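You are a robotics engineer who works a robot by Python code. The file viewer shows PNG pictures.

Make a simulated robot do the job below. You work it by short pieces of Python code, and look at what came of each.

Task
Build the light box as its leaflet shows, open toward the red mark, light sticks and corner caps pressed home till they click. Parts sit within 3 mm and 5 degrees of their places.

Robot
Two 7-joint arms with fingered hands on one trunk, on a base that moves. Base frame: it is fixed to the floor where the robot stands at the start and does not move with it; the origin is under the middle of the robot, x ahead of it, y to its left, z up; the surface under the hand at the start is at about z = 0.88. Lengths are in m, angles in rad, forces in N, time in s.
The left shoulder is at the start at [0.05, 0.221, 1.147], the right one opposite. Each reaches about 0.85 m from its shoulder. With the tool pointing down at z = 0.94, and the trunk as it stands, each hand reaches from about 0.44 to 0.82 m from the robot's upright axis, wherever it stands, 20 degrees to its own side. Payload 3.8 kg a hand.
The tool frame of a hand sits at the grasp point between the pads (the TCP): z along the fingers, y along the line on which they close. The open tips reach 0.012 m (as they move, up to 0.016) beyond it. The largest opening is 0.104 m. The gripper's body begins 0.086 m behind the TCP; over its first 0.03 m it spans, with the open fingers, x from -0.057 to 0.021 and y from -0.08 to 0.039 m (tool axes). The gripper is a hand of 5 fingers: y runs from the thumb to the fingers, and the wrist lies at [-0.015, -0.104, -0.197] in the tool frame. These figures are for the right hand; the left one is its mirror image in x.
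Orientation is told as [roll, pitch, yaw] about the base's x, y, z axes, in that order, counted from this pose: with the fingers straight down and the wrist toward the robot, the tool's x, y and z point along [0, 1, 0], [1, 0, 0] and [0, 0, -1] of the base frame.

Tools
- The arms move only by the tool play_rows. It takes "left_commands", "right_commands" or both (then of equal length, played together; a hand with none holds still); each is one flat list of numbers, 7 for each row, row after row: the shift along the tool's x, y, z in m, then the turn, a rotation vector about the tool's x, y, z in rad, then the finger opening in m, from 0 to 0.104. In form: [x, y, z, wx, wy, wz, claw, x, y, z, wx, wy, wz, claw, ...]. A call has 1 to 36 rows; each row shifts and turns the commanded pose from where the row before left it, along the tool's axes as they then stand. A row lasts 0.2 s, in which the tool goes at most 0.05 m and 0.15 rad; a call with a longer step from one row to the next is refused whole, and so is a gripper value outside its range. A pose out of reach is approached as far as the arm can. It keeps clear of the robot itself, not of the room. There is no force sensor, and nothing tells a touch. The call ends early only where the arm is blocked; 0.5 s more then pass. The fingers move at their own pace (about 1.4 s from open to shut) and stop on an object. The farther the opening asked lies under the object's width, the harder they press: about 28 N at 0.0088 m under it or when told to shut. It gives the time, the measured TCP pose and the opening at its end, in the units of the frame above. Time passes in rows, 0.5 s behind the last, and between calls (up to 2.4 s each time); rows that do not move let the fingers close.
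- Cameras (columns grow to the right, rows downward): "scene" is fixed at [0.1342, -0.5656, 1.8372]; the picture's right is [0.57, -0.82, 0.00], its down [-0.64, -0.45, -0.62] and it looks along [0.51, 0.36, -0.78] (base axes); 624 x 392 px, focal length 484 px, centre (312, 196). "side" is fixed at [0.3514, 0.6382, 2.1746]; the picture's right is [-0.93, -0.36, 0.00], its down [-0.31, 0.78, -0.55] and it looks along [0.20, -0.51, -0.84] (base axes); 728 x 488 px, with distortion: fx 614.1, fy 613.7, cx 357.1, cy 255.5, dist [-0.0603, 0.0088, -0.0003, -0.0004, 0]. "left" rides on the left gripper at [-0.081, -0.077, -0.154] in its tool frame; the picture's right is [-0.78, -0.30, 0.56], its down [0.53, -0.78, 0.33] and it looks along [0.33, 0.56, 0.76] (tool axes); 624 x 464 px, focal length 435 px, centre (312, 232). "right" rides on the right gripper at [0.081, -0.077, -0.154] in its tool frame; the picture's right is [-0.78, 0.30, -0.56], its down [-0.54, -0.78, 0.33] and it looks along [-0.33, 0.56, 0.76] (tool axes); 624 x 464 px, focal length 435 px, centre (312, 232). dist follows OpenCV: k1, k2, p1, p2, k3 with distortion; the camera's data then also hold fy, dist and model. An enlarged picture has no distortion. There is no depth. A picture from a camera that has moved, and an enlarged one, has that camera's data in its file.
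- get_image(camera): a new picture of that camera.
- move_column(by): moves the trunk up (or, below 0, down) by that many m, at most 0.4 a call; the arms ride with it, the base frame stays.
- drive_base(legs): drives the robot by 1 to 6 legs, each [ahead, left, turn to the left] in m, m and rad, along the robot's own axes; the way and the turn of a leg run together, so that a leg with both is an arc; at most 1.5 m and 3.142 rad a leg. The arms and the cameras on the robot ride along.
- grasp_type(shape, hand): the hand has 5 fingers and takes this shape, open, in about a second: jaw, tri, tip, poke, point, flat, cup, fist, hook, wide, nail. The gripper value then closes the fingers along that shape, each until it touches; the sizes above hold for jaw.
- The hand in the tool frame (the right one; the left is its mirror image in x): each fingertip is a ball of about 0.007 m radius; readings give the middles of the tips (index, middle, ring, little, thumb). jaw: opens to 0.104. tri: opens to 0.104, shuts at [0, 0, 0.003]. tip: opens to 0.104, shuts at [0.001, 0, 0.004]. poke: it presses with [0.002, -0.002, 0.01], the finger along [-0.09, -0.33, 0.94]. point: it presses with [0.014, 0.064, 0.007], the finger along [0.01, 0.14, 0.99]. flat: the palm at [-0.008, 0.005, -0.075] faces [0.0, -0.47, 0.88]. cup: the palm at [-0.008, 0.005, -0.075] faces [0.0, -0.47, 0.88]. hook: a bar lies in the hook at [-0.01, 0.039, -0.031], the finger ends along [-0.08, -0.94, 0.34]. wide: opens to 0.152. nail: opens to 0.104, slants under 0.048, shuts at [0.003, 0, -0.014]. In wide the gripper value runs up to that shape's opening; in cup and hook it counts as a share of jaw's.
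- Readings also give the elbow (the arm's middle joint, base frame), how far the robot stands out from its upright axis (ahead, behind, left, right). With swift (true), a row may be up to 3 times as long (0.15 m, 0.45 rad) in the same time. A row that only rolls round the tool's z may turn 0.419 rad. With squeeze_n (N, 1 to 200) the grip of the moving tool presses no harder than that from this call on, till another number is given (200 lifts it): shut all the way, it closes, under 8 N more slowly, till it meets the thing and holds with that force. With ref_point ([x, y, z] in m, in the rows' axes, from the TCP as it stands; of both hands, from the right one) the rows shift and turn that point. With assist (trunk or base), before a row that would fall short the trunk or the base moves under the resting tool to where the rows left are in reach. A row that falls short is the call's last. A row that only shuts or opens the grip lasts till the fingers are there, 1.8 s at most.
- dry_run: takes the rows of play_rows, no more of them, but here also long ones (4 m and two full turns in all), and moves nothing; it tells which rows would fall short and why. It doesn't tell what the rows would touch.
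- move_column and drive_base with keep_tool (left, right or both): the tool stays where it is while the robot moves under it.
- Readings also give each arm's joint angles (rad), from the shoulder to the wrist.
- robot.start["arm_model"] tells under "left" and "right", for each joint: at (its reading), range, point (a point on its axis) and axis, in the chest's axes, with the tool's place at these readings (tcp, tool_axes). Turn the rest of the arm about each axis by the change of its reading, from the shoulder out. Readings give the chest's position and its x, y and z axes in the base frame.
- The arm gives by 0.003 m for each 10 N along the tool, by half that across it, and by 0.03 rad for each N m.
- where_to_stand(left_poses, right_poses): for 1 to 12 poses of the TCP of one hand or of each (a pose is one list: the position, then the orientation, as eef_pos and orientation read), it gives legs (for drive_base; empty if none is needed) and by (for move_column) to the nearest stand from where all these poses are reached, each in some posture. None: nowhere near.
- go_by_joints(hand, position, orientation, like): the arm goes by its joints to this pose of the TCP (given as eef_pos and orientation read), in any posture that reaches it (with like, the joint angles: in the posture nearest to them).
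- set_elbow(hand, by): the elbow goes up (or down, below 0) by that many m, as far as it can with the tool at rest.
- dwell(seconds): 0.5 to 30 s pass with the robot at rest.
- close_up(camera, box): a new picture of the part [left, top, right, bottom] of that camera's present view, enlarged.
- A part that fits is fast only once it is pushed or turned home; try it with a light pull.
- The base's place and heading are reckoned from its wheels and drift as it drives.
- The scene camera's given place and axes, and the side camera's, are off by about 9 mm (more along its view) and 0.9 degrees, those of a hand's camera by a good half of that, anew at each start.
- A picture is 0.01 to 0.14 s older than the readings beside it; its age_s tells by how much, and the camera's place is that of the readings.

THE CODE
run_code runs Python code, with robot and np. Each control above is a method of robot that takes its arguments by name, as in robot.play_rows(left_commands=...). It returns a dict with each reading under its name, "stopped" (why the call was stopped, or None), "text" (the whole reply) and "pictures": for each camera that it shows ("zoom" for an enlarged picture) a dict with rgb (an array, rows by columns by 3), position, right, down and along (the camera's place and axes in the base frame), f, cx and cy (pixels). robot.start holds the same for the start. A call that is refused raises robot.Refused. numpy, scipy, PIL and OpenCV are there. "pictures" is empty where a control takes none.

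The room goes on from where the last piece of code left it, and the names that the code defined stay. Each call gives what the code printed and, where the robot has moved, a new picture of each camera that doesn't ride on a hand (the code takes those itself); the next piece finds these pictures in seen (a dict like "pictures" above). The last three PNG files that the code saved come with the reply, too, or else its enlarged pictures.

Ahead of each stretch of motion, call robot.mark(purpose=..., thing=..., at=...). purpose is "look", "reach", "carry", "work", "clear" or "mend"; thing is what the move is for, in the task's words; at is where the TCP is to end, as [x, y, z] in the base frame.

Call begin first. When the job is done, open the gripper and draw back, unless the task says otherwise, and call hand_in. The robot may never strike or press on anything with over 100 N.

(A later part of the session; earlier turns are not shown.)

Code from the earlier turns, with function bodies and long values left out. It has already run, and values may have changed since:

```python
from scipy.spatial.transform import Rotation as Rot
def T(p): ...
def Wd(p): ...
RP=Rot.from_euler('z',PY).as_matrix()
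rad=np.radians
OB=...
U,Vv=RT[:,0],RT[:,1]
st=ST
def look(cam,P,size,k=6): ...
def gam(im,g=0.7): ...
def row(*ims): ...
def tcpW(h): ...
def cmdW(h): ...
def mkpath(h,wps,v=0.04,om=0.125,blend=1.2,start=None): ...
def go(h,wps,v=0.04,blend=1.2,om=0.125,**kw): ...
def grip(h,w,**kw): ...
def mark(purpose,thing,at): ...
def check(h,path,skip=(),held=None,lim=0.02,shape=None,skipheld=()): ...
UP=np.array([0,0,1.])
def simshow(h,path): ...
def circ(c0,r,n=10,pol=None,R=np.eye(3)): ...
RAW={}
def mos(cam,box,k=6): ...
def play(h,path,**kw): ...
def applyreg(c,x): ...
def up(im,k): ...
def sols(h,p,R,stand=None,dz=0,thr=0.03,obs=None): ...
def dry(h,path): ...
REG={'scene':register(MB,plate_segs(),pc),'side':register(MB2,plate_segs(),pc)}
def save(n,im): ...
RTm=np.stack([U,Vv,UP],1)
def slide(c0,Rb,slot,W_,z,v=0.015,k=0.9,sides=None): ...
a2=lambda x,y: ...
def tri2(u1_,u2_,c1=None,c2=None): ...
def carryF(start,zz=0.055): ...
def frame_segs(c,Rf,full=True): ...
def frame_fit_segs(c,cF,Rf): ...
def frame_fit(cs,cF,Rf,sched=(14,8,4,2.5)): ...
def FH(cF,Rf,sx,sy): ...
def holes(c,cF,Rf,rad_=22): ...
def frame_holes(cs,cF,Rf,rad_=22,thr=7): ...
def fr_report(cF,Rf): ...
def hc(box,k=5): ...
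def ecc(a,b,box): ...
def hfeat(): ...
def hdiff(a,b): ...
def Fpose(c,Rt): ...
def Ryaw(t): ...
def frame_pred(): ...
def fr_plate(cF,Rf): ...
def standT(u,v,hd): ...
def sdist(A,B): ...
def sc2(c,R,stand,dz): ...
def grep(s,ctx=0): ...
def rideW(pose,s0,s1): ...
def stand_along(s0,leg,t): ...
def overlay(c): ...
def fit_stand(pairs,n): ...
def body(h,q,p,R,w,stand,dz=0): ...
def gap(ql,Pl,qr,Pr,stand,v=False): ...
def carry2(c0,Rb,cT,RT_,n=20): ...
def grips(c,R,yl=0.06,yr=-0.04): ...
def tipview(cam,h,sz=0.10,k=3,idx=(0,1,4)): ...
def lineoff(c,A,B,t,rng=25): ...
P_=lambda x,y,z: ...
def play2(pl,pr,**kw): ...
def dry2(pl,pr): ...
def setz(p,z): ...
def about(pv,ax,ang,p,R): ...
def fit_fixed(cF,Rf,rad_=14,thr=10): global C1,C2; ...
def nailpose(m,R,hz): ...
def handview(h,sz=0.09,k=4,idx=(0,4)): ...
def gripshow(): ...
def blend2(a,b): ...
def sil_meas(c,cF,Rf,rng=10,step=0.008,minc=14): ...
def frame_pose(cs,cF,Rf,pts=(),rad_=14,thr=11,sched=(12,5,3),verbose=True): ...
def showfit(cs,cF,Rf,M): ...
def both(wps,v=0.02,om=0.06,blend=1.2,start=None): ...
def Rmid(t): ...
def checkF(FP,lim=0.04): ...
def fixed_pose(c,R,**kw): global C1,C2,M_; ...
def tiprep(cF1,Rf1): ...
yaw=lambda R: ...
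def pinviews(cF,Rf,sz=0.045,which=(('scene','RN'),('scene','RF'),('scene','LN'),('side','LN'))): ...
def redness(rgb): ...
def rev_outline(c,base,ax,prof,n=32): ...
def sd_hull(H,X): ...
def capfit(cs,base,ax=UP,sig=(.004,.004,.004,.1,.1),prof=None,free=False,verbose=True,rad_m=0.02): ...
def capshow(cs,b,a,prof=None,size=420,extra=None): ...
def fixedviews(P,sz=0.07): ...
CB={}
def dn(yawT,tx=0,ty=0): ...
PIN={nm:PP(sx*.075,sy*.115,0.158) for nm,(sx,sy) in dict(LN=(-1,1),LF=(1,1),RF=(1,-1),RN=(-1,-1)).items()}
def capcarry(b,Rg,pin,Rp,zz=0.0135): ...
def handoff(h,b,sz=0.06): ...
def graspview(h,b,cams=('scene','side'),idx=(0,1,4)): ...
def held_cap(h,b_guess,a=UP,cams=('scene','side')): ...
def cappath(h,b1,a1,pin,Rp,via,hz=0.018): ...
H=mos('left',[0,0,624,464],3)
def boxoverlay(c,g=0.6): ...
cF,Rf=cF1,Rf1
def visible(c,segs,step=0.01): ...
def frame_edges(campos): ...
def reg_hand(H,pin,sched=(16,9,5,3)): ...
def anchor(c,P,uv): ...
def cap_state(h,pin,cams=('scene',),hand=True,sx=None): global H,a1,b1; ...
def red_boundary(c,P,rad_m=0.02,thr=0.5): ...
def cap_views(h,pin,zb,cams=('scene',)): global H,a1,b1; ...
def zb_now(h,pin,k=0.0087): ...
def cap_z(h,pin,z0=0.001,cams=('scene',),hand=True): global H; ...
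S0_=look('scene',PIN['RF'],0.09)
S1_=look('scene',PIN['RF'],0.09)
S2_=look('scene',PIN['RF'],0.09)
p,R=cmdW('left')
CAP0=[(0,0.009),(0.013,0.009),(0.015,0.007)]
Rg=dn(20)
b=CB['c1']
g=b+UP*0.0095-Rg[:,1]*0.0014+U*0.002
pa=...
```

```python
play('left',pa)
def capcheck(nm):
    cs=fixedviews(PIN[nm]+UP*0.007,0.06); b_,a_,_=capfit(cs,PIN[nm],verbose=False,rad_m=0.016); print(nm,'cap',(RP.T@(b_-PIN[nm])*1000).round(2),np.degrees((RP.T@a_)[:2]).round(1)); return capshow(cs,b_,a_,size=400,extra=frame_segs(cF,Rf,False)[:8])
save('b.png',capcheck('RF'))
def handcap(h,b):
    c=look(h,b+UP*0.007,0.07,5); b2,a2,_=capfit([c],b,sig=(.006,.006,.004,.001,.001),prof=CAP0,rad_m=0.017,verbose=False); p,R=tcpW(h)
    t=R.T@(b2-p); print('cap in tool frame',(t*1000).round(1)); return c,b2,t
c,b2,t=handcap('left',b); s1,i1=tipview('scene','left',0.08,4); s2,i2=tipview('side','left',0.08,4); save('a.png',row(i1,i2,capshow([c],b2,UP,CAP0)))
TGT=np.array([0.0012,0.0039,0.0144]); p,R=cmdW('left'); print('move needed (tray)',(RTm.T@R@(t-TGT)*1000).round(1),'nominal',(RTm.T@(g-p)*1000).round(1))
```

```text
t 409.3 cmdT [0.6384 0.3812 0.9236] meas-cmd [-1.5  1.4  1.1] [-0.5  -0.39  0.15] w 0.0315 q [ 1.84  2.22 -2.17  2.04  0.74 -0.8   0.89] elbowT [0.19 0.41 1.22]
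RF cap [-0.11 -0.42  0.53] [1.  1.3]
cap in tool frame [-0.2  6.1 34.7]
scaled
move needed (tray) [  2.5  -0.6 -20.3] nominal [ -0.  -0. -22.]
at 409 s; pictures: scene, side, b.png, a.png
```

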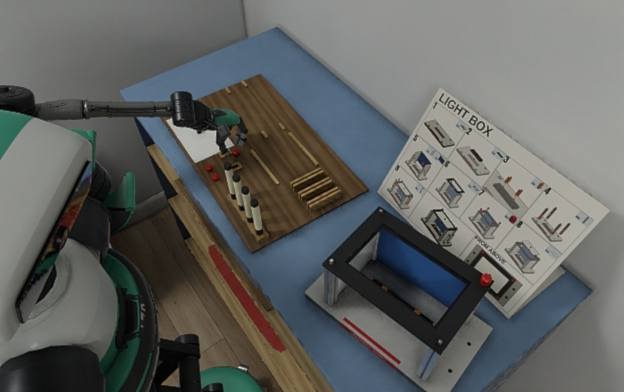

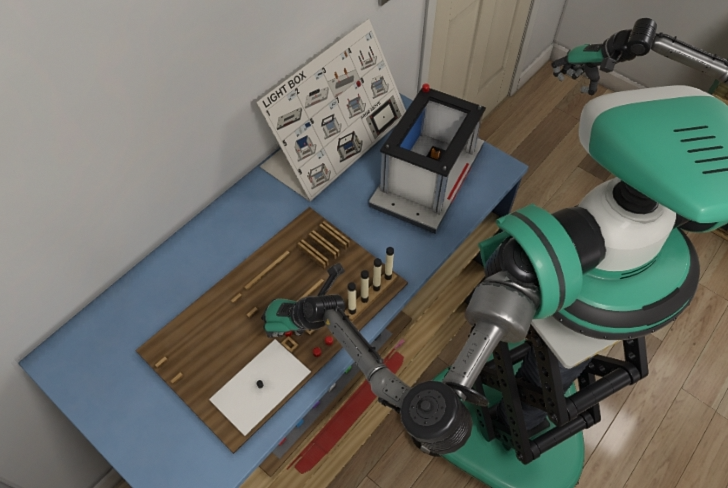

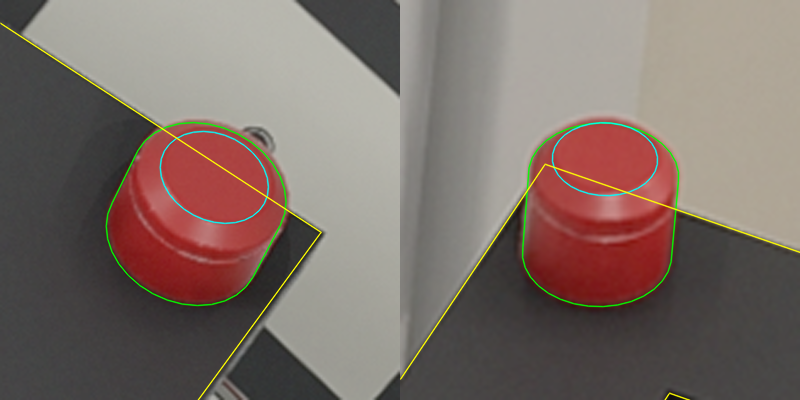

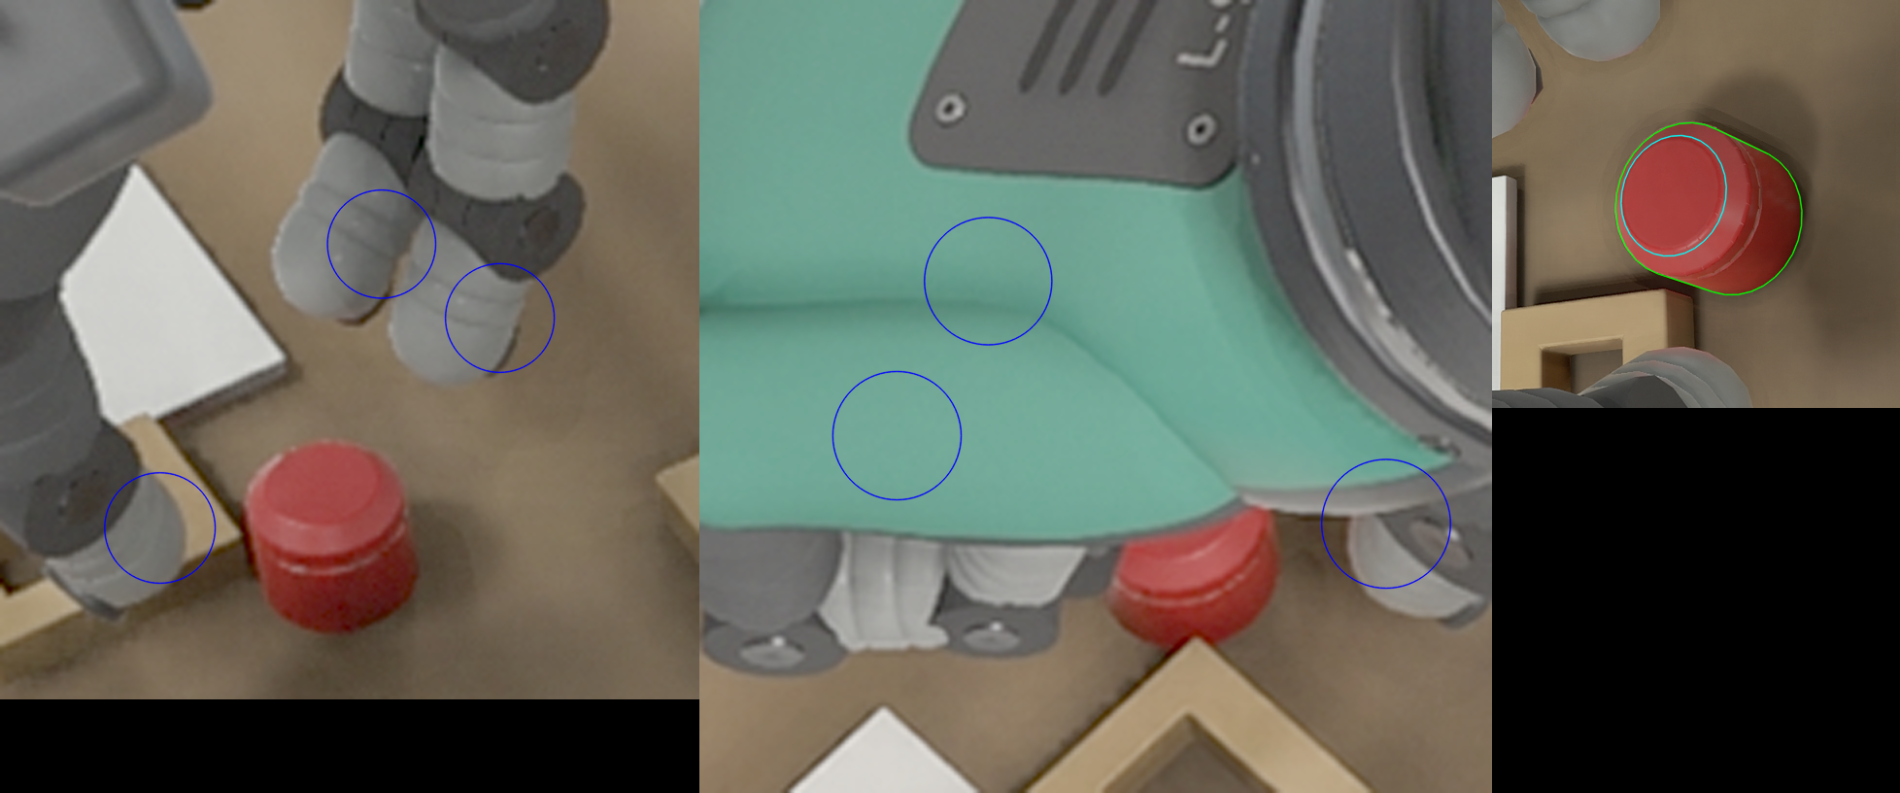

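```python
p,R=cmdW('left'); g=p+R@(t-TGT)-UP*0.0004
go('left',[(g+UP*0.010,None,None,0.006),(g,None,None,0.005)],blend=0.6)
c,b2,t=handcap('left',b); print('left to do',(RTm.T@R@(t-TGT)*1000).round(1))
if np.linalg.norm(t-TGT)<0.0018:
    grip('left',0.0005,squeeze_n=14)
    cs=fixedviews(b+UP*0.007,0.06); b1,a1,_=capfit(cs,b,rad_m=0.016); print(T(b1)); print(st['left_fingertips'])
    ch=look('left',b+UP*0.007,0.06,4); save('a.png',row(capshow(cs,b1,a1),gam(ch['rgb'],0.6)))
```

```text
t 410.8 cmdT [0.641  0.3806 0.9029] meas-cmd [-1.3  0.5  1.3] [-0.46 -0.4   0.15] w 0.0315 q [ 1.87  2.18 -2.24  2.    0.68 -0.76  0.95] elbowT [0.2  0.42 1.22]
cap in tool frame [ 2.4  3.9 14.5]
left to do [-0.5  1.1 -0.1]
t 412.3 cmdT [0.641  0.3806 0.9029] meas-cmd [-1.3  0.7  1.5] [-0.45 -0.42  0.14] w 0.0101 q [ 1.87  2.18 -2.24  2.    0.68 -0.76  0.95] elbowT [0.2  0.42 1.22]
cap fit move [-1.52  0.31  0.95] tilt [-3.6  6. ] sd [0.22 0.2  0.25 1.87 2.67] 
[0.637  0.3808 0.8931]
[[-0.0099, 0.0112, 0.0046], [0.009, 0.0116, 0.0033], [0.0247, -0.0073, -0.0596], [0.0357, -0.0077, -0.0663], [-0.0004, -0.0118, 0.003]]
at 412 s; pictures: scene, side, a.png
```

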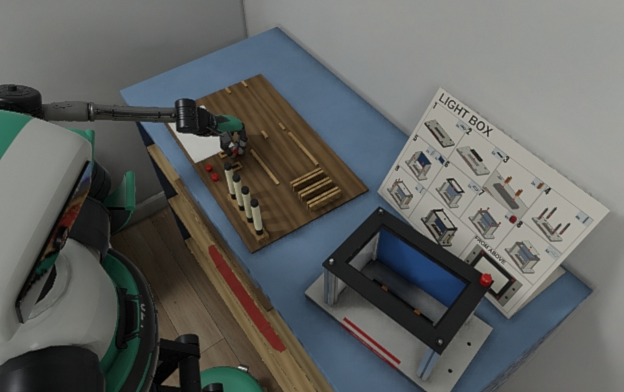

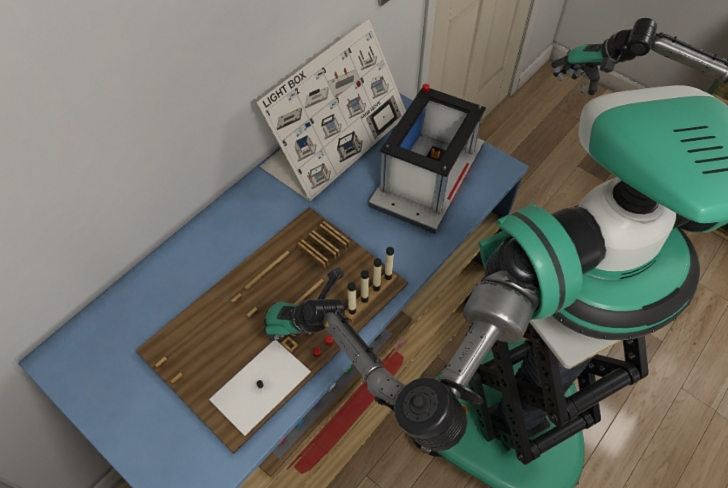

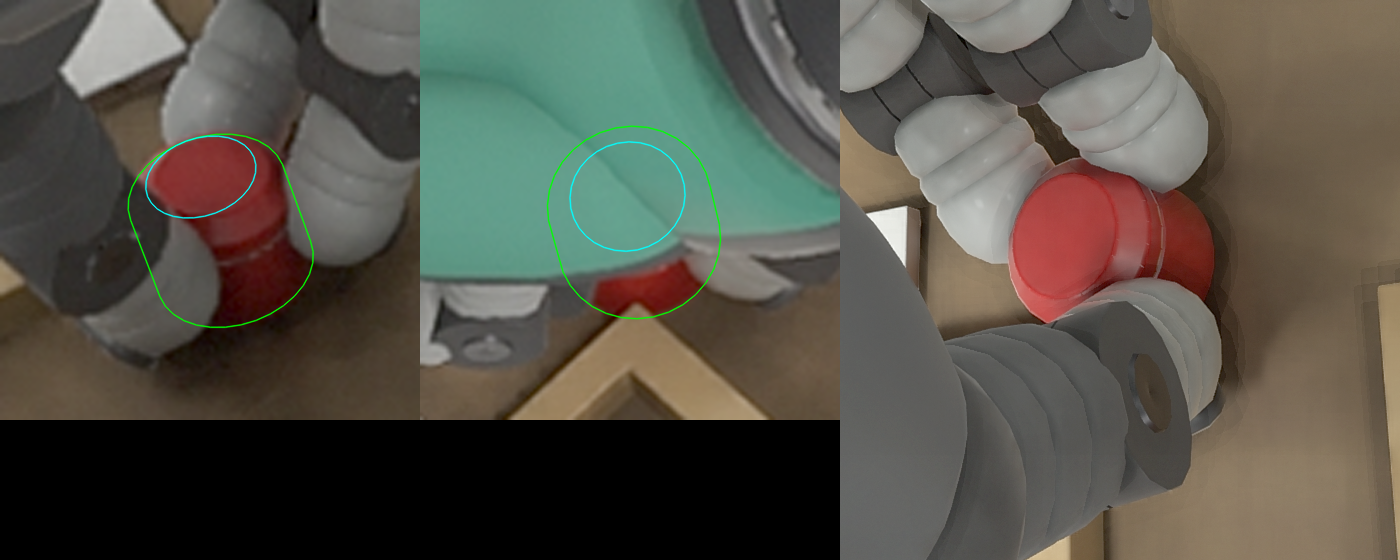

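```python
OB.pop('c1',None)
pin=PIN['RN']; Rp=dn(-35); pa,bl,al=cappath('left',b1,a1,pin,Rp,[([0.70,0.30,1.02],0.15),([0.72,0.05,1.115],0.5)],hz=0.017)
check('left',pa,lim=0.02); simshow('left',pa)
mark('carry','second corner cap',pa[-1][0]); play('left',pa)
def cap_all(h,pin,zb,cams=('scene','side'),a0=None):
    global H
    H=mos(h,[0,0,624,464],3); reg_hand(H,pin); cs=[]; L=[]; o={}
    for cam in cams: c=look(cam,pin+UP*(zb+0.003),0.07); applyreg(c,REG[cam]); cs.append(c)
    ex=circ(pin+UP*0.0103,0.002,12)+circ(pin,0.004,12); a0=UP if a0 is None else a0
    for c in cs+[H]:
        if len(red_boundary(c,pin+UP*(zb+0.0075))[0])<30: print(c['cam'],'hidden'); continue
        b_,a_,_=capfit([c],pin+UP*zb,a0,sig=(.004,.004,.0001,.06,.06),rad_m=0.02,verbose=False); o[c['cam']]=(b_,a_,c)
        print(c['cam'],(RP.T@(b_-pin)*1000).round(2),'tilt',np.degrees((RP.T@a_)[:2]).round(1)); L.append(capshow([c],b_,a_,size=520,extra=ex))
    b_,a_,_=capfit([v[2] for v in o.values()],list(o.values())[0][0],a0,sig=(.004,.004,.002,.08,.08),rad_m=0.02,verbose=False)
    print('joint',(RP.T@(b_-pin)*1000).round(2),'tilt',np.degrees((RP.T@a_)[:2]).round(1)); o['joint']=(b_,a_)
    save('a.png',row(*L)); return o
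o=cap_all('left',pin,0.017,a0=cmdW('left')[1]@al)
```

```text
26 rows; near: {'tray': (1.7, 0), 'h1': (4.2, 0), 'table': (8.2, 0), 'lid': (9.6, 0), 'railN': (9.9, 0), 'h2': (17.7, 0), 'PRN': (3.9, 25), 'frN': (15.8, 25), 'frR': (15.8, 25)}
sim: err 0.0 arm near {} end q [ 1.8   0.17 -1.78  1.42  1.21 -1.1   1.13] margins [0.97 0.38 0.32 0.3  1.62 0.75 1.73] elbow end [0.555 0.056 1.328]
t 417.9 cmdT [ 0.6646 -0.342   1.093 ] meas-cmd [1.7 0.6 2.1] [-0.09 -0.17  0.23] w 0.0088 q [ 1.8   0.18 -1.77  1.42  1.21 -1.11  1.13] elbowT [0.54 0.07 1.33]
fit [ 0.92  0.77 -2.22] [ 0.04 -0.63 -0.09] sd [0.24 0.1  0.51 0.23 0.12 0.13] [(180, 0.17)]
scene [ 4.74 -5.66 16.98] tilt [2.1 5.1]
side [ 4.13 -7.21 16.99] tilt [0.6 6.1]
left [ 5.38 -5.28 17.05] tilt [1.4 8.2]
joint [ 3.6  -4.96 18.94] tilt [4.7 3.2]
at 418 s; pictures: scene, side, a.png
```

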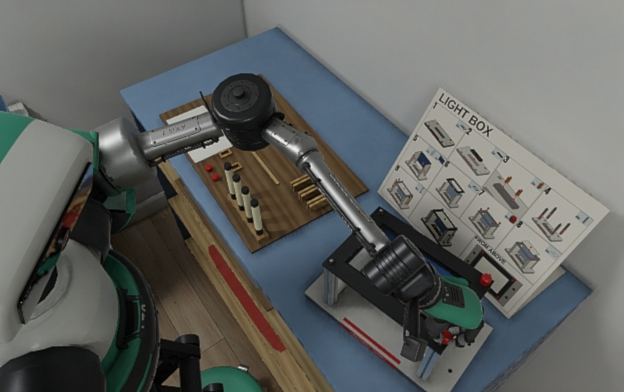

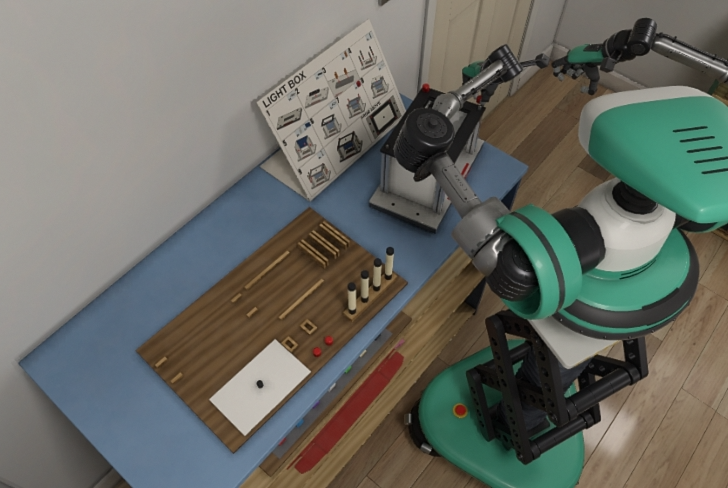

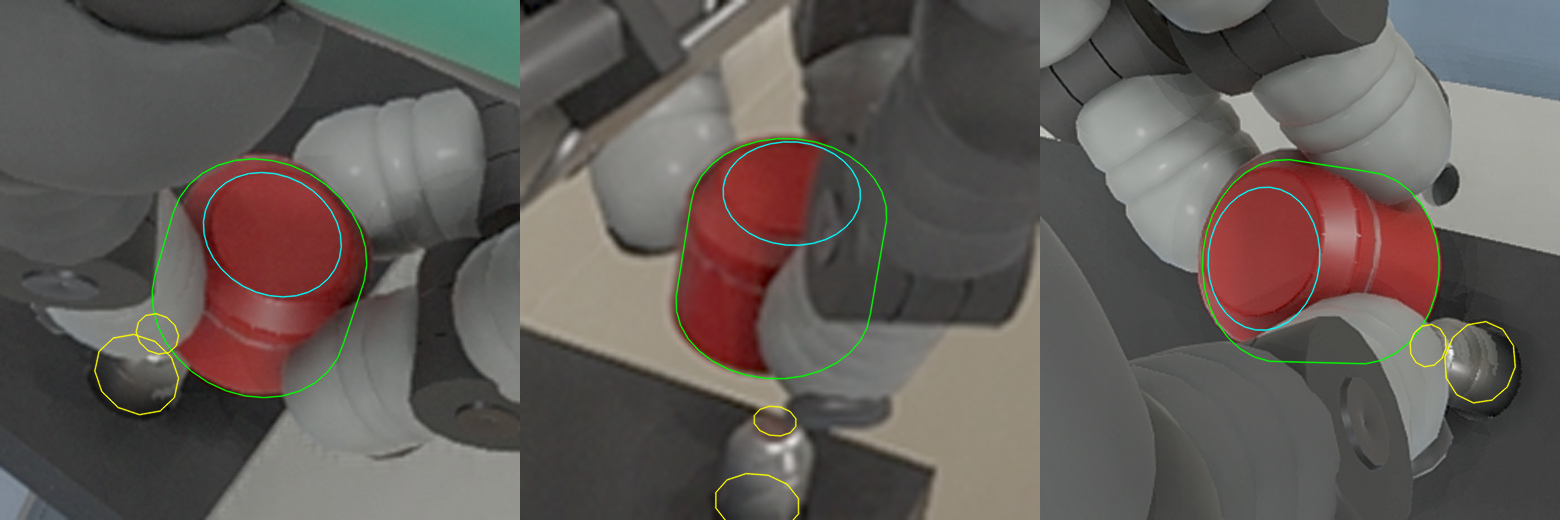

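```python
def upright_move(h,b_,a_,tgt,v=0.003):
    p,R=cmdW(h); M=Rot.align_vectors([UP],[a_])[0].as_matrix(); go(h,[(tgt+M@(p-b_),M@R,None,v)],blend=0.6,om=0.03)
b_=pin+RP@np.array([4.0,-5.7,18.4])/1000; a_=RP@np.array([rad(2),rad(5),1]); a_/=np.linalg.norm(a_)
upright_move('left',b_,a_,pin+UP*0.0138)
o=cap_all('left',pin,0.0138)
```

```text
t 419.2 cmdT [ 0.6592 -0.3384  1.0884] meas-cmd [2.3 1.  1.8] [-0.02 -0.42  0.19] w 0.0095 q [ 1.82  0.13 -1.78  1.38  1.23 -1.18  1.09] elbowT [0.53 0.05 1.33]
fit [ 0.97  1.02 -1.92] [ 0.23 -0.67 -0.24] sd [0.3  0.09 0.54 0.23 0.12 0.14] [(189, 0.16)]
scene [ 0.28  0.01 13.8 ] tilt [0.5 0.7]
side [ 0.86 -0.52 13.82] tilt [1.7 3.6]
left [ 0.58  0.59 13.82] tilt [-1.1  3.1]
joint [-0.03  0.53 14.12] tilt [ 3.4 -1.1]
at 419 s; pictures: scene, side, a.png
```

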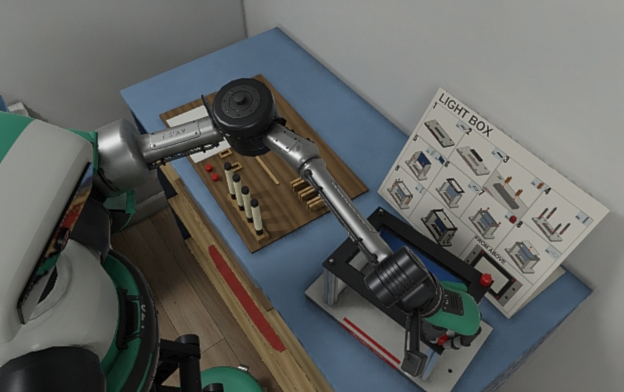

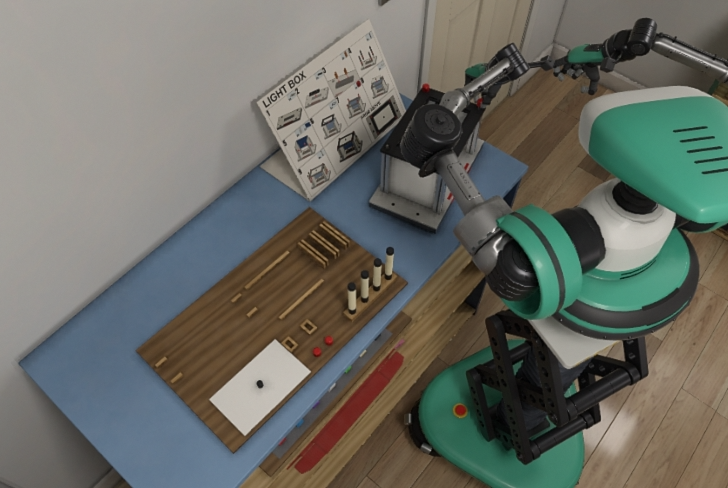

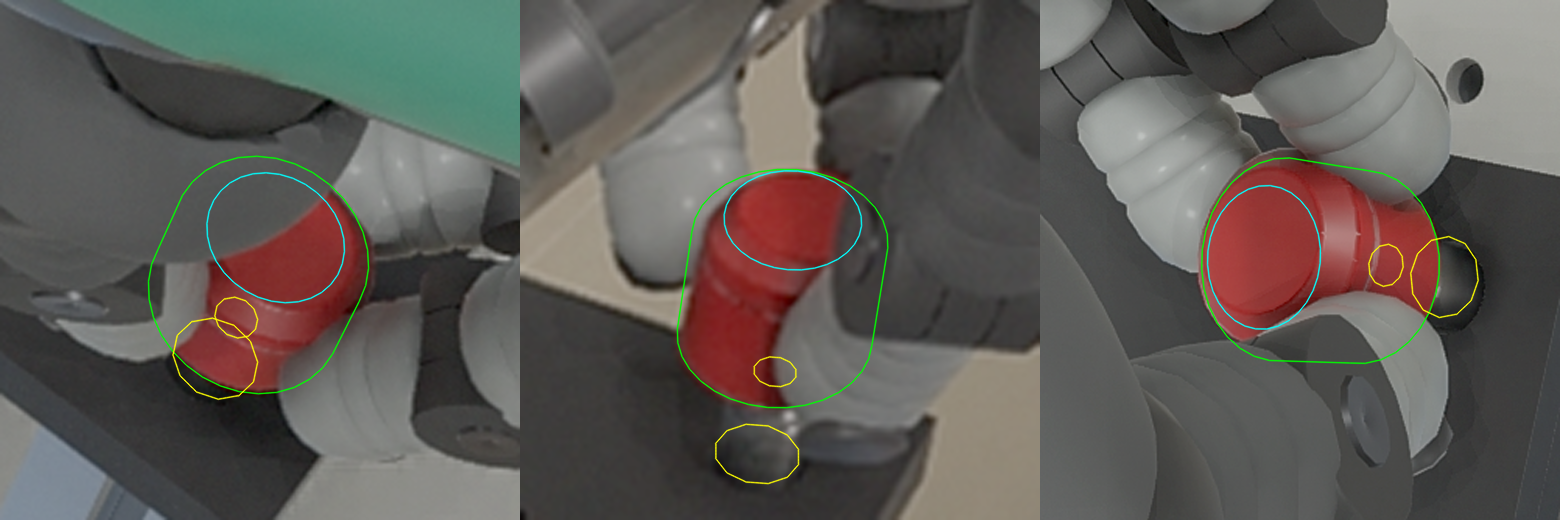

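```python
def seat(h,pin,zb,dxy,name,pre=0.0055):
    p,R=cmdW(h); z0=RAW[h][0][2]; p1=p+RP@np.r_[dxy,0]/1000
    mark('work',name,p1-UP*zb)
    go(h,[(p1-UP*0.0012,None,None,0.002),(p1-UP*(zb-0.005),None,None,0.003)],blend=0.5)
    if RAW[h][0][2]-z0>1.8: print('contact on the way',RAW[h][0][2]-z0); return None
    go(h,[(p1-UP*(zb+pre),None,None,0.003)],blend=0.5); print('load mm',RAW[h][0][2]-z0); return p1-UP*zb
ph=seat('left',pin,0.014,[-0.4,0.0],'second corner cap')
cap_z('left',pin,cams=('scene','side'))
```

```text
t 420.4 cmdT [ 0.6588 -0.3385  1.0794] meas-cmd [ 2.1 -0.2  2.3] [-0.08 -0.39  0.19] w 0.0099 q [ 1.8   0.12 -1.79  1.38  1.22 -1.18  1.1 ] elbowT [0.54 0.05 1.33]
t 421.7 cmdT [ 0.6588 -0.3385  1.0689] meas-cmd [ 2.4 -0.4  7.3] [-0.55 -0.58  0.22] w 0.0101 q [ 1.79  0.12 -1.8   1.38  1.2  -1.15  1.11] elbowT [0.54 0.05 1.32]
load mm 5.506270318956119
fit [ 2.34 -0.27 -0.78] [ 0.24 -0.39 -0.26] sd [0.45 2.98 0.46 0.22 0.1  0.15] [(187, 0.18)]
scene [ 0.03  0.04 -0.18] tilt [-0.3 -0.2]
side [-0.08 -0.3   0.57] tilt [0.6 2.3]
left [-0.17 -0.09  1.61] tilt [1.2 1.2]
at 422 s; pictures: scene, side, a.png
```

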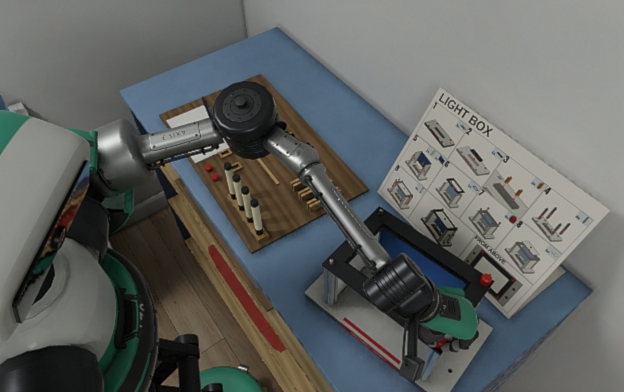

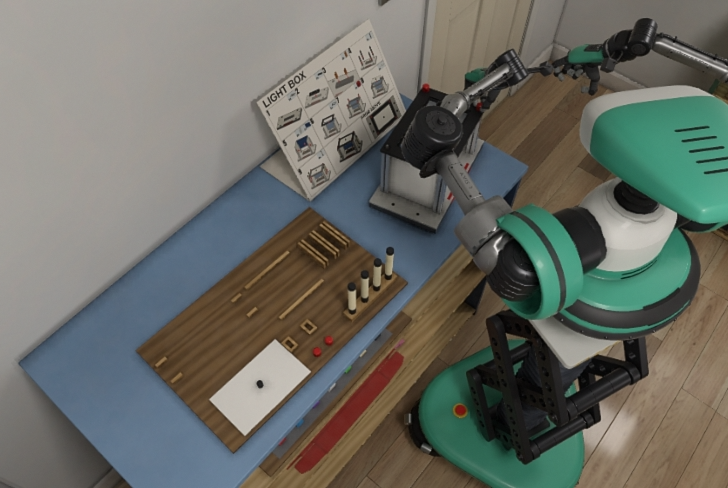

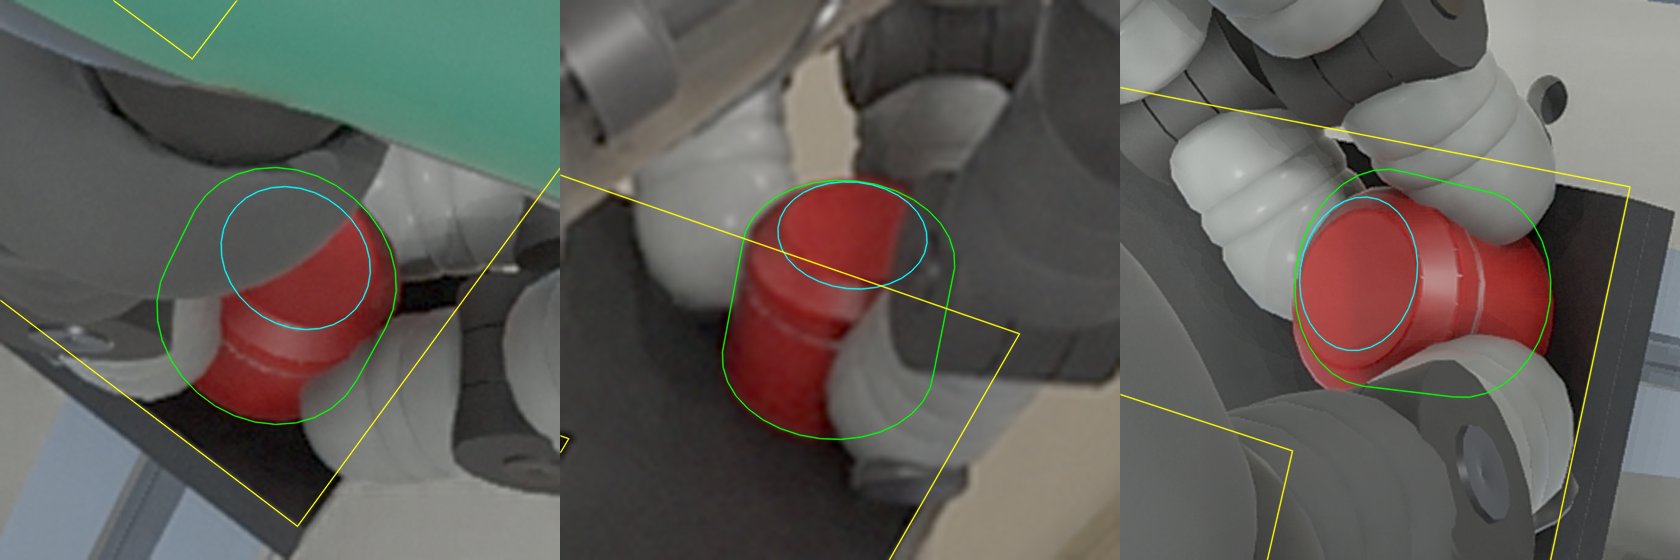

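```python
def pulltest(h,pin,ph,cams=('scene','side'),dz=0.0042):
    A=[look(c,pin,0.10) for c in cams]
    go(h,[(ph+UP*dz,None,None,0.003)],blend=0.5)
    B=[look(c,pin,0.10) for c in cams]; L=[]
    for a,b_ in zip(A,B):
        applyreg(b_,REG[b_['cam']]); im=up(blend2(a,b_),2.5 if a['cam']=='scene' else 3.5).copy(); L.append(im)
        if len(red_boundary(b_,pin+UP*0.009)[0])>30: print(b_['cam'],'cap z',((capfit([b_],pin+UP*0.002,UP,sig=(.00005,.00005,.004,.03,.03),verbose=False)[0]-pin)[2]*1000).round(1))
    save('b.png',row(*L))
pulltest('left',pin,ph)
```

```text
t 423.2 cmdT [ 0.6588 -0.3385  1.0786] meas-cmd [ 2.9 -0.4 -0.1] [-0.1  -0.32  0.19] w 0.0089 q [ 1.79  0.12 -1.8   1.38  1.21 -1.17  1.1 ] elbowT [0.54 0.05 1.33]
scene cap z 2.4
side cap z 0.8
at 423 s; pictures: scene, side, b.png
```

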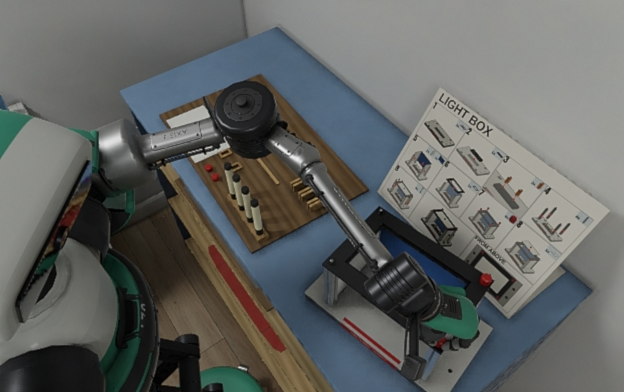

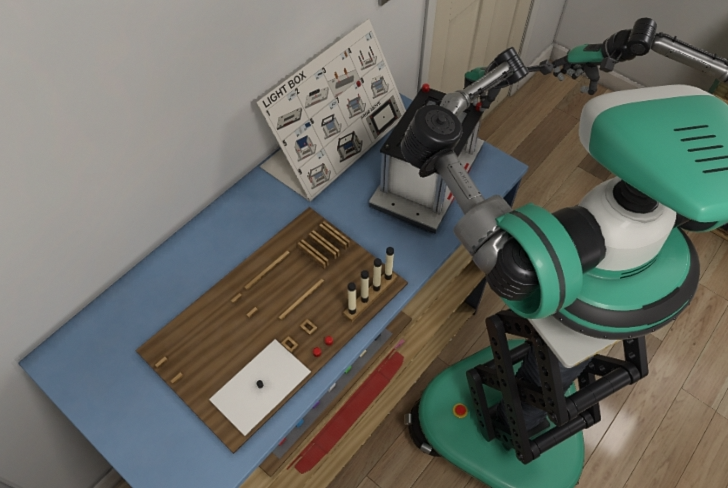

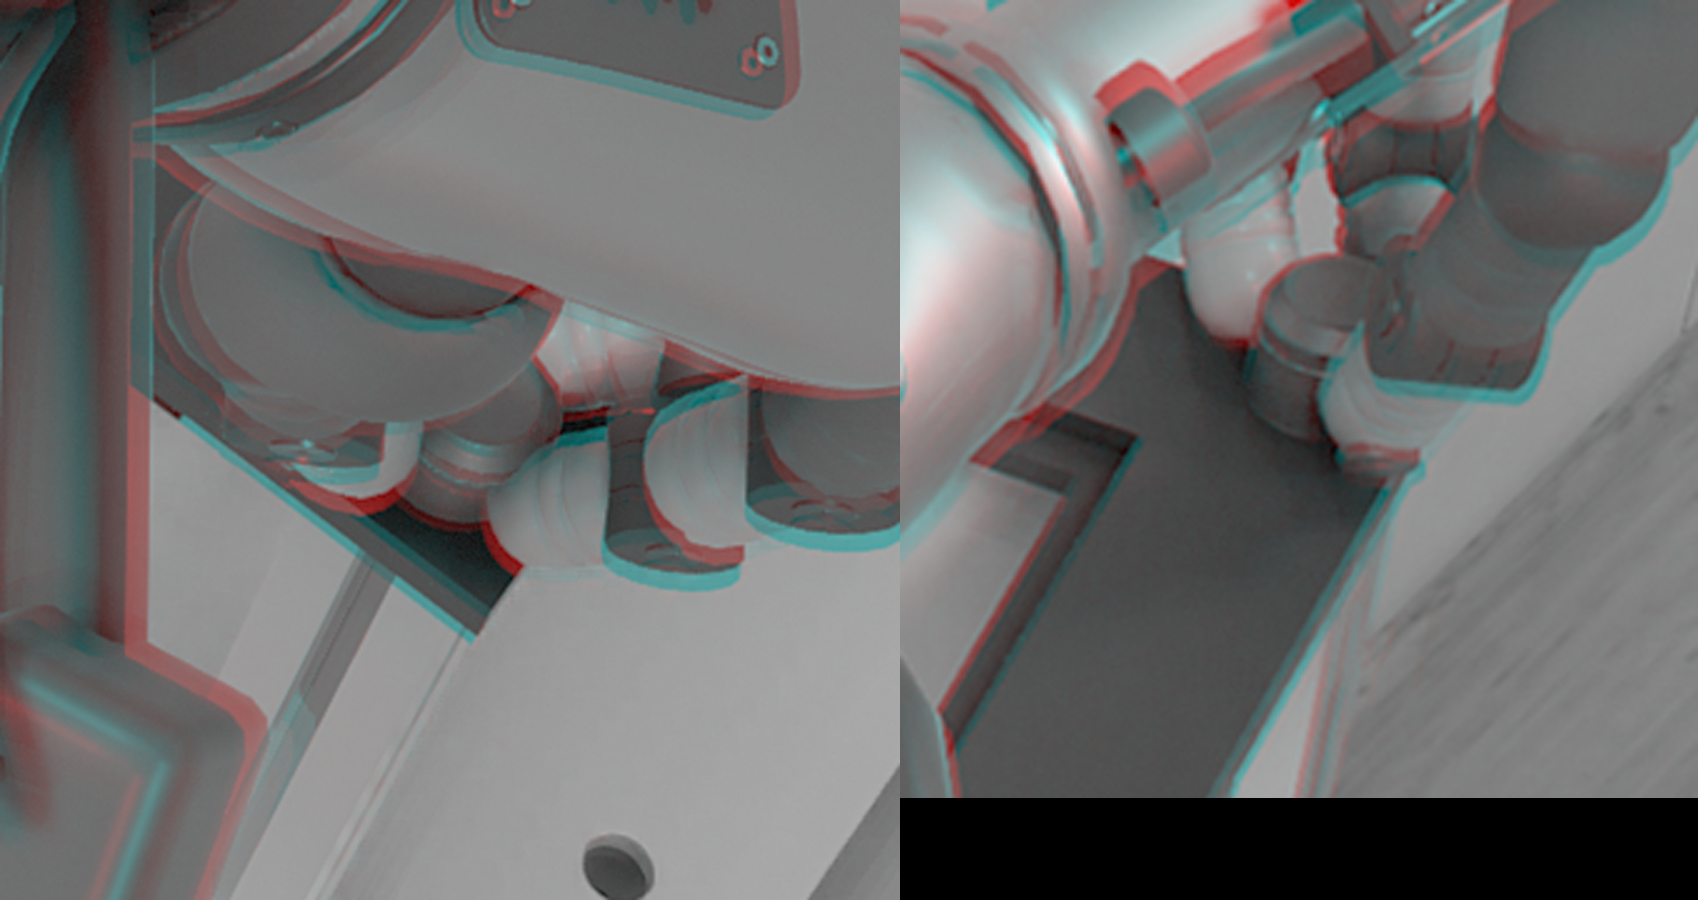

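```python
def letgo(h,ph,name,w=0.032):
    go(h,[(ph-UP*0.002,None,None,0.003)],blend=0.4); mark('clear',name,ph+UP*0.035); grip(h,w)
letgo('left',ph,'second corner cap'); OB['capRN']=(PIN['RN']+UP*0.0075,RP,np.array([.009,.009,.0075]))
p,R=cmdW('left'); b=CB['c2']
for yw in(-15,0,15):
    Rg=dn(yw); g=b+UP*0.011-Rg[:,1]*0.0014+U*0.0045
    pa=mkpath('left',[(p+UP*0.035,None,None,0.014),(Wd([0.70,0.04,1.115]),dn(-12),None),(Wd([0.66,0.33,1.02]),Rg,None),(g+UP*0.05,Rg,None),(g+UP*0.022,Rg,None,0.014)],v=0.042)
    print(yw); check('left',pa[3:],lim=0.03); simshow('left',pa+[(g,Rg,0.032)])
```

```text
t 424.3 cmdT [ 0.6588 -0.3385  1.0724] meas-cmd [ 2.  -0.5  5.2] [-0.37 -0.51  0.17] w 0.009 q [ 1.79  0.12 -1.8   1.38  1.2  -1.16  1.11] elbowT [0.54 0.05 1.33]
t 425.8 cmdT [ 0.6588 -0.3385  1.0724] meas-cmd [1.9 0.  3.5] [-0.17 -0.47  0.29] w 0.0332 q [ 1.79  0.12 -1.8   1.38  1.21 -1.16  1.11] elbowT [0.53 0.05 1.32]
-15
24 rows; near: {'capRN': (13.2, 0), 'PRN': (16.1, 0), 'frN': (28.0, 0), 'frR': (28.0, 0), 'c2': (11.1, 23), 'c3': (19.9, 23), 'tray': (22.6, 23), 'h1': (23.3, 23), 'h2': (25.2, 23), 'table': (29.1, 23)}
sim: err 0.0 arm near {} end q [ 1.91  2.52 -2.18  2.03  1.4  -0.71 -0.41] margins [0.96 0.03 0.39 0.24 1.42 0.76 1.75] elbow end [0.146 0.383 1.193]
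0
24 rows; near: {'capRN': (13.2, 0), 'PRN': (16.1, 0), 'frN': (28.0, 0), 'frR': (28.0, 0), 'c2': (11.6, 23), 'h1': (22.8, 23), 'tray': (22.6, 23), 'c3': (24.7, 23), 'h2': (25.8, 23), 'table': (29.1, 23)}
sim: err 0.0 arm near {} end q [ 1.86  2.53 -2.2   2.13  1.05 -0.65  0.12] margins [0.96 0.01 0.37 0.22 1.61 0.76 1.75] elbow end [0.14  0.383 1.203]
15
24 rows; near: {'capRN': (13.2, 0), 'PRN': (16.1, 0), 'frN': (28.0, 0), 'frR': (28.0, 0), 'c2': (11.1, 23), 'c3': (21.1, 23), 'tray': (22.6, 23), 'h1': (24.7, 23), 'lid': (27.4, 23), 'h2': (28.4, 23), 'table': (29.1, 23)}
sim: err 0.0 arm near {} end q [ 1.85  2.53 -2.24  2.2   0.7  -0.73  0.64] margins [0.96 0.03 0.33 0.2  1.61 0.76 1.75] elbow end [0.14  0.384 1.203]
at 426 s; pictures: scene, side
```

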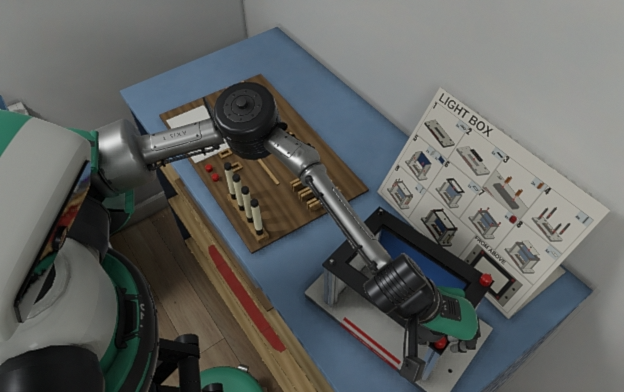

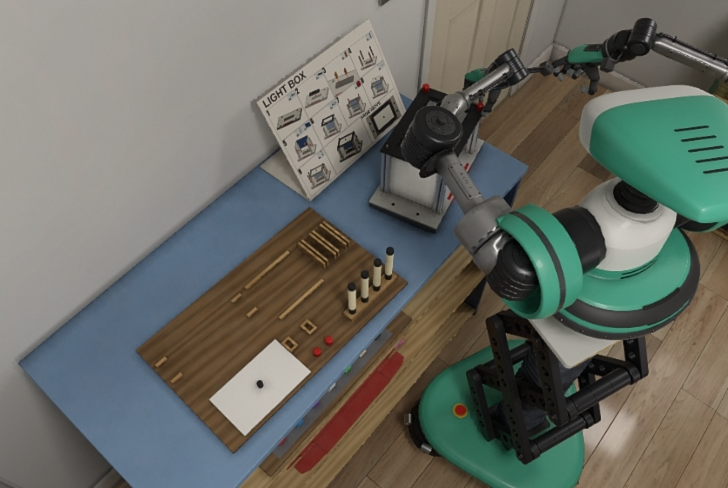

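```python
for yw in(0,30,45):
    Rg=dn(yw); g=b+UP*0.011-Rg[:,1]*0.0014+U*0.0045
    pa=mkpath('left',[(p+UP*0.035,None,None,0.014),(Wd([0.70,0.04,1.115]),dn(-12),None),(Wd([0.66,0.33,1.02]),Rg,None),(g+UP*0.05,Rg,None),(g+UP*0.022,Rg,None,0.014)],v=0.042)
    print(yw); check('left',pa[3:]+[(g,Rg,0.032)],lim=0.015); simshow('left',pa+[(g,Rg,0.032)]); dry('left',pa+[(g,Rg,0.032)])
sols('left',g,dn(0),thr=0.02)
```

```text
0
25 rows; near: {'capRN': (13.2, 0), 'c2': (3.3, 24), 'tray': (0.6, 24), 'table': (7.1, 24), 'h1': (10.8, 24)}
sim: err 0.0 arm near {} end q [ 1.86  2.53 -2.2   2.13  1.05 -0.65  0.12] margins [0.96 0.01 0.37 0.22 1.61 0.76 1.75] elbow end [0.14  0.383 1.203]
28 rows: ['every row is in reach']
30
25 rows; near: {'capRN': (13.2, 0), 'c2': (0.7, 24), 'tray': (0.6, 24), 'table': (7.1, 24), 'c3': (9.2, 24), 'lid': (12.3, 24), 'h1': (12.7, 24)}
sim: err 0.0 arm near {} end q [ 1.83  2.46 -2.27  2.25  0.47 -0.89  1.1 ] margins [0.96 0.08 0.29 0.18 1.61 0.71 1.75] elbow end [0.155 0.393 1.21 ]
28 rows: ['every row is in reach']
45
26 rows; near: {'capRN': (12.9, 0), 'c2': (1.7, 25), 'c3': (2.5, 25), 'tray': (0.6, 25), 'table': (7.1, 25), 'lid': (9.7, 25), 'h1': (12.8, 25)}
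sim: err 0.0 arm near {} end q [ 1.79  2.34 -2.29  2.28  0.38 -1.08  1.49] margins [0.96 0.18 0.28 0.16 1.61 0.59 1.51] elbow end [0.184 0.407 1.222]
29 rows: ['every row is in reach']
   0 0.38 [-0.57  0.15  1.04  2.13  0.85 -1.25 -0.39] [0.16 0.25 1.03]
   0 0.27 [ 2.3   0.67  2.18  2.13 -1.   -0.95 -2.73] [0.51 0.26 1.4 ]
   0 0.38 [ 1.44  0.13  2.09  2.13 -0.58 -1.57 -2.11] [0.56 0.1  1.21]
   0 0.24 [ 0.53 -0.15  1.61  2.13  0.14 -1.77 -1.27] [0.4  0.07 1.02]
   0 0.38 [-0.4   0.06  1.11  2.13  0.77 -1.38 -0.51] [0.19 0.21 1.01]
   1 0.25 [-0.57  0.15  1.04  2.13 -2.29  1.25  2.75] [0.16 0.25 1.03]
   1 0.38 [2.41 0.72 2.15 2.13 2.12 0.87 0.35] [0.49 0.28 1.41]
   1 0.38 [1.69 0.28 2.16 2.13 2.4  1.41 0.83] [0.57 0.14 1.28]
   1 0.08 [ 0.24 -0.14  1.44  2.13 -2.78  1.71  2.12] [0.33 0.1  0.99]
   1 0.31 [-0.49  0.1   1.07  2.13 -2.33  1.32  2.69] [0.17 0.23 1.02]
   2 0.07 [ 1.8   2.5  -2.19  2.13  1.06 -0.6   0.16] [0.14 0.39 1.22]
   2 0.27 [ 1.35  2.3  -2.05  2.13  0.89 -0.31  0.61] [0.2  0.41 1.31]
   2 0.38 [ 0.76  2.17 -1.75  2.13 -0.34 -0.18  2.1 ] [0.28 0.41 1.38]
   2 0.08 [-0.51  2.32 -1.06  2.13 -1.05 -0.72 -2.92] [0.45 0.31 1.42]
   2 0.04 [-0.94  2.53 -0.95  2.13 -0.97 -1.02 -2.68] [0.52 0.24 1.39]
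   3 0.02 [ 1.8   2.5  -2.19  2.13 -2.09  0.6  -2.98] [0.14 0.39 1.22]
   3 0.31 [ 1.22  2.25 -1.99  2.13 -2.4   0.25 -2.32] [0.21 0.42 1.33]
   3 0.38 [ 0.24  2.16 -1.44  2.13  2.2   0.35 -0.23] [0.34 0.38 1.41]
   3 0.25 [-0.51  2.32 -1.06  2.13  2.09  0.72  0.22] [0.45 0.31 1.42]
at 426 s; pictures: scene, side
```

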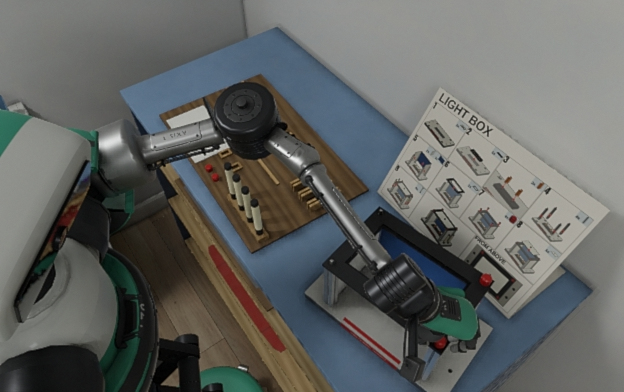

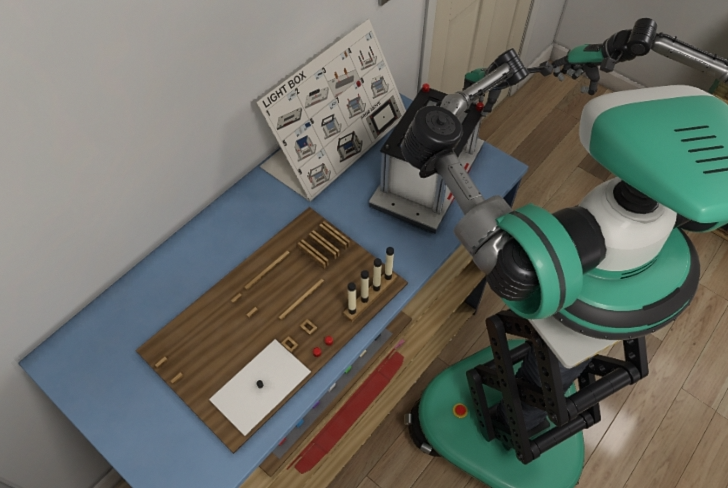

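```python
Rg=dn(25); g=b+UP*0.011-Rg[:,1]*0.0014+U*0.0045
pa=mkpath('left',[(p+UP*0.035,None,None,0.014),(Wd([0.70,0.04,1.115]),dn(-8),None),(Wd([0.66,0.33,1.02]),Rg,None),(g+UP*0.05,Rg,None),(g+UP*0.022,Rg,None,0.014)],v=0.042)
mark('reach','third corner cap',g); play('left',pa)
save('b.png',row(capcheck('RN'),capcheck('RF')))
c,b2,t=handcap('left',b); s1,i1=tipview('scene','left',0.08,4); save('a.png',row(i1,capshow([c],b2,UP,CAP0)))
p,R=cmdW('left'); print('move needed (tray)',(RTm.T@R@(t-TGT)*1000).round(1),'nominal',(RTm.T@(g-p)*1000).round(1))
```

```text
t 431.7 cmdT [0.557  0.3711 0.9249] meas-cmd [-1.4 -1.2  0.3] [-0.31 -0.3   0.03] w 0.0329 q [ 1.51  2.38 -2.07  2.29  0.55 -0.72  1.2 ] elbowT [0.14 0.4  1.28]
RN cap [-0.25  0.02  0.49] [3.1 1.1]
RF cap [-0.05 -0.37  0.54] [0.2 1. ]
cap in tool frame [ 3.7  3.6 34.5]
move needed (tray) [ -1.3   2.1 -20.1] nominal [ -0.  -0. -22.]
at 432 s; pictures: scene, side, b.png, a.png
```

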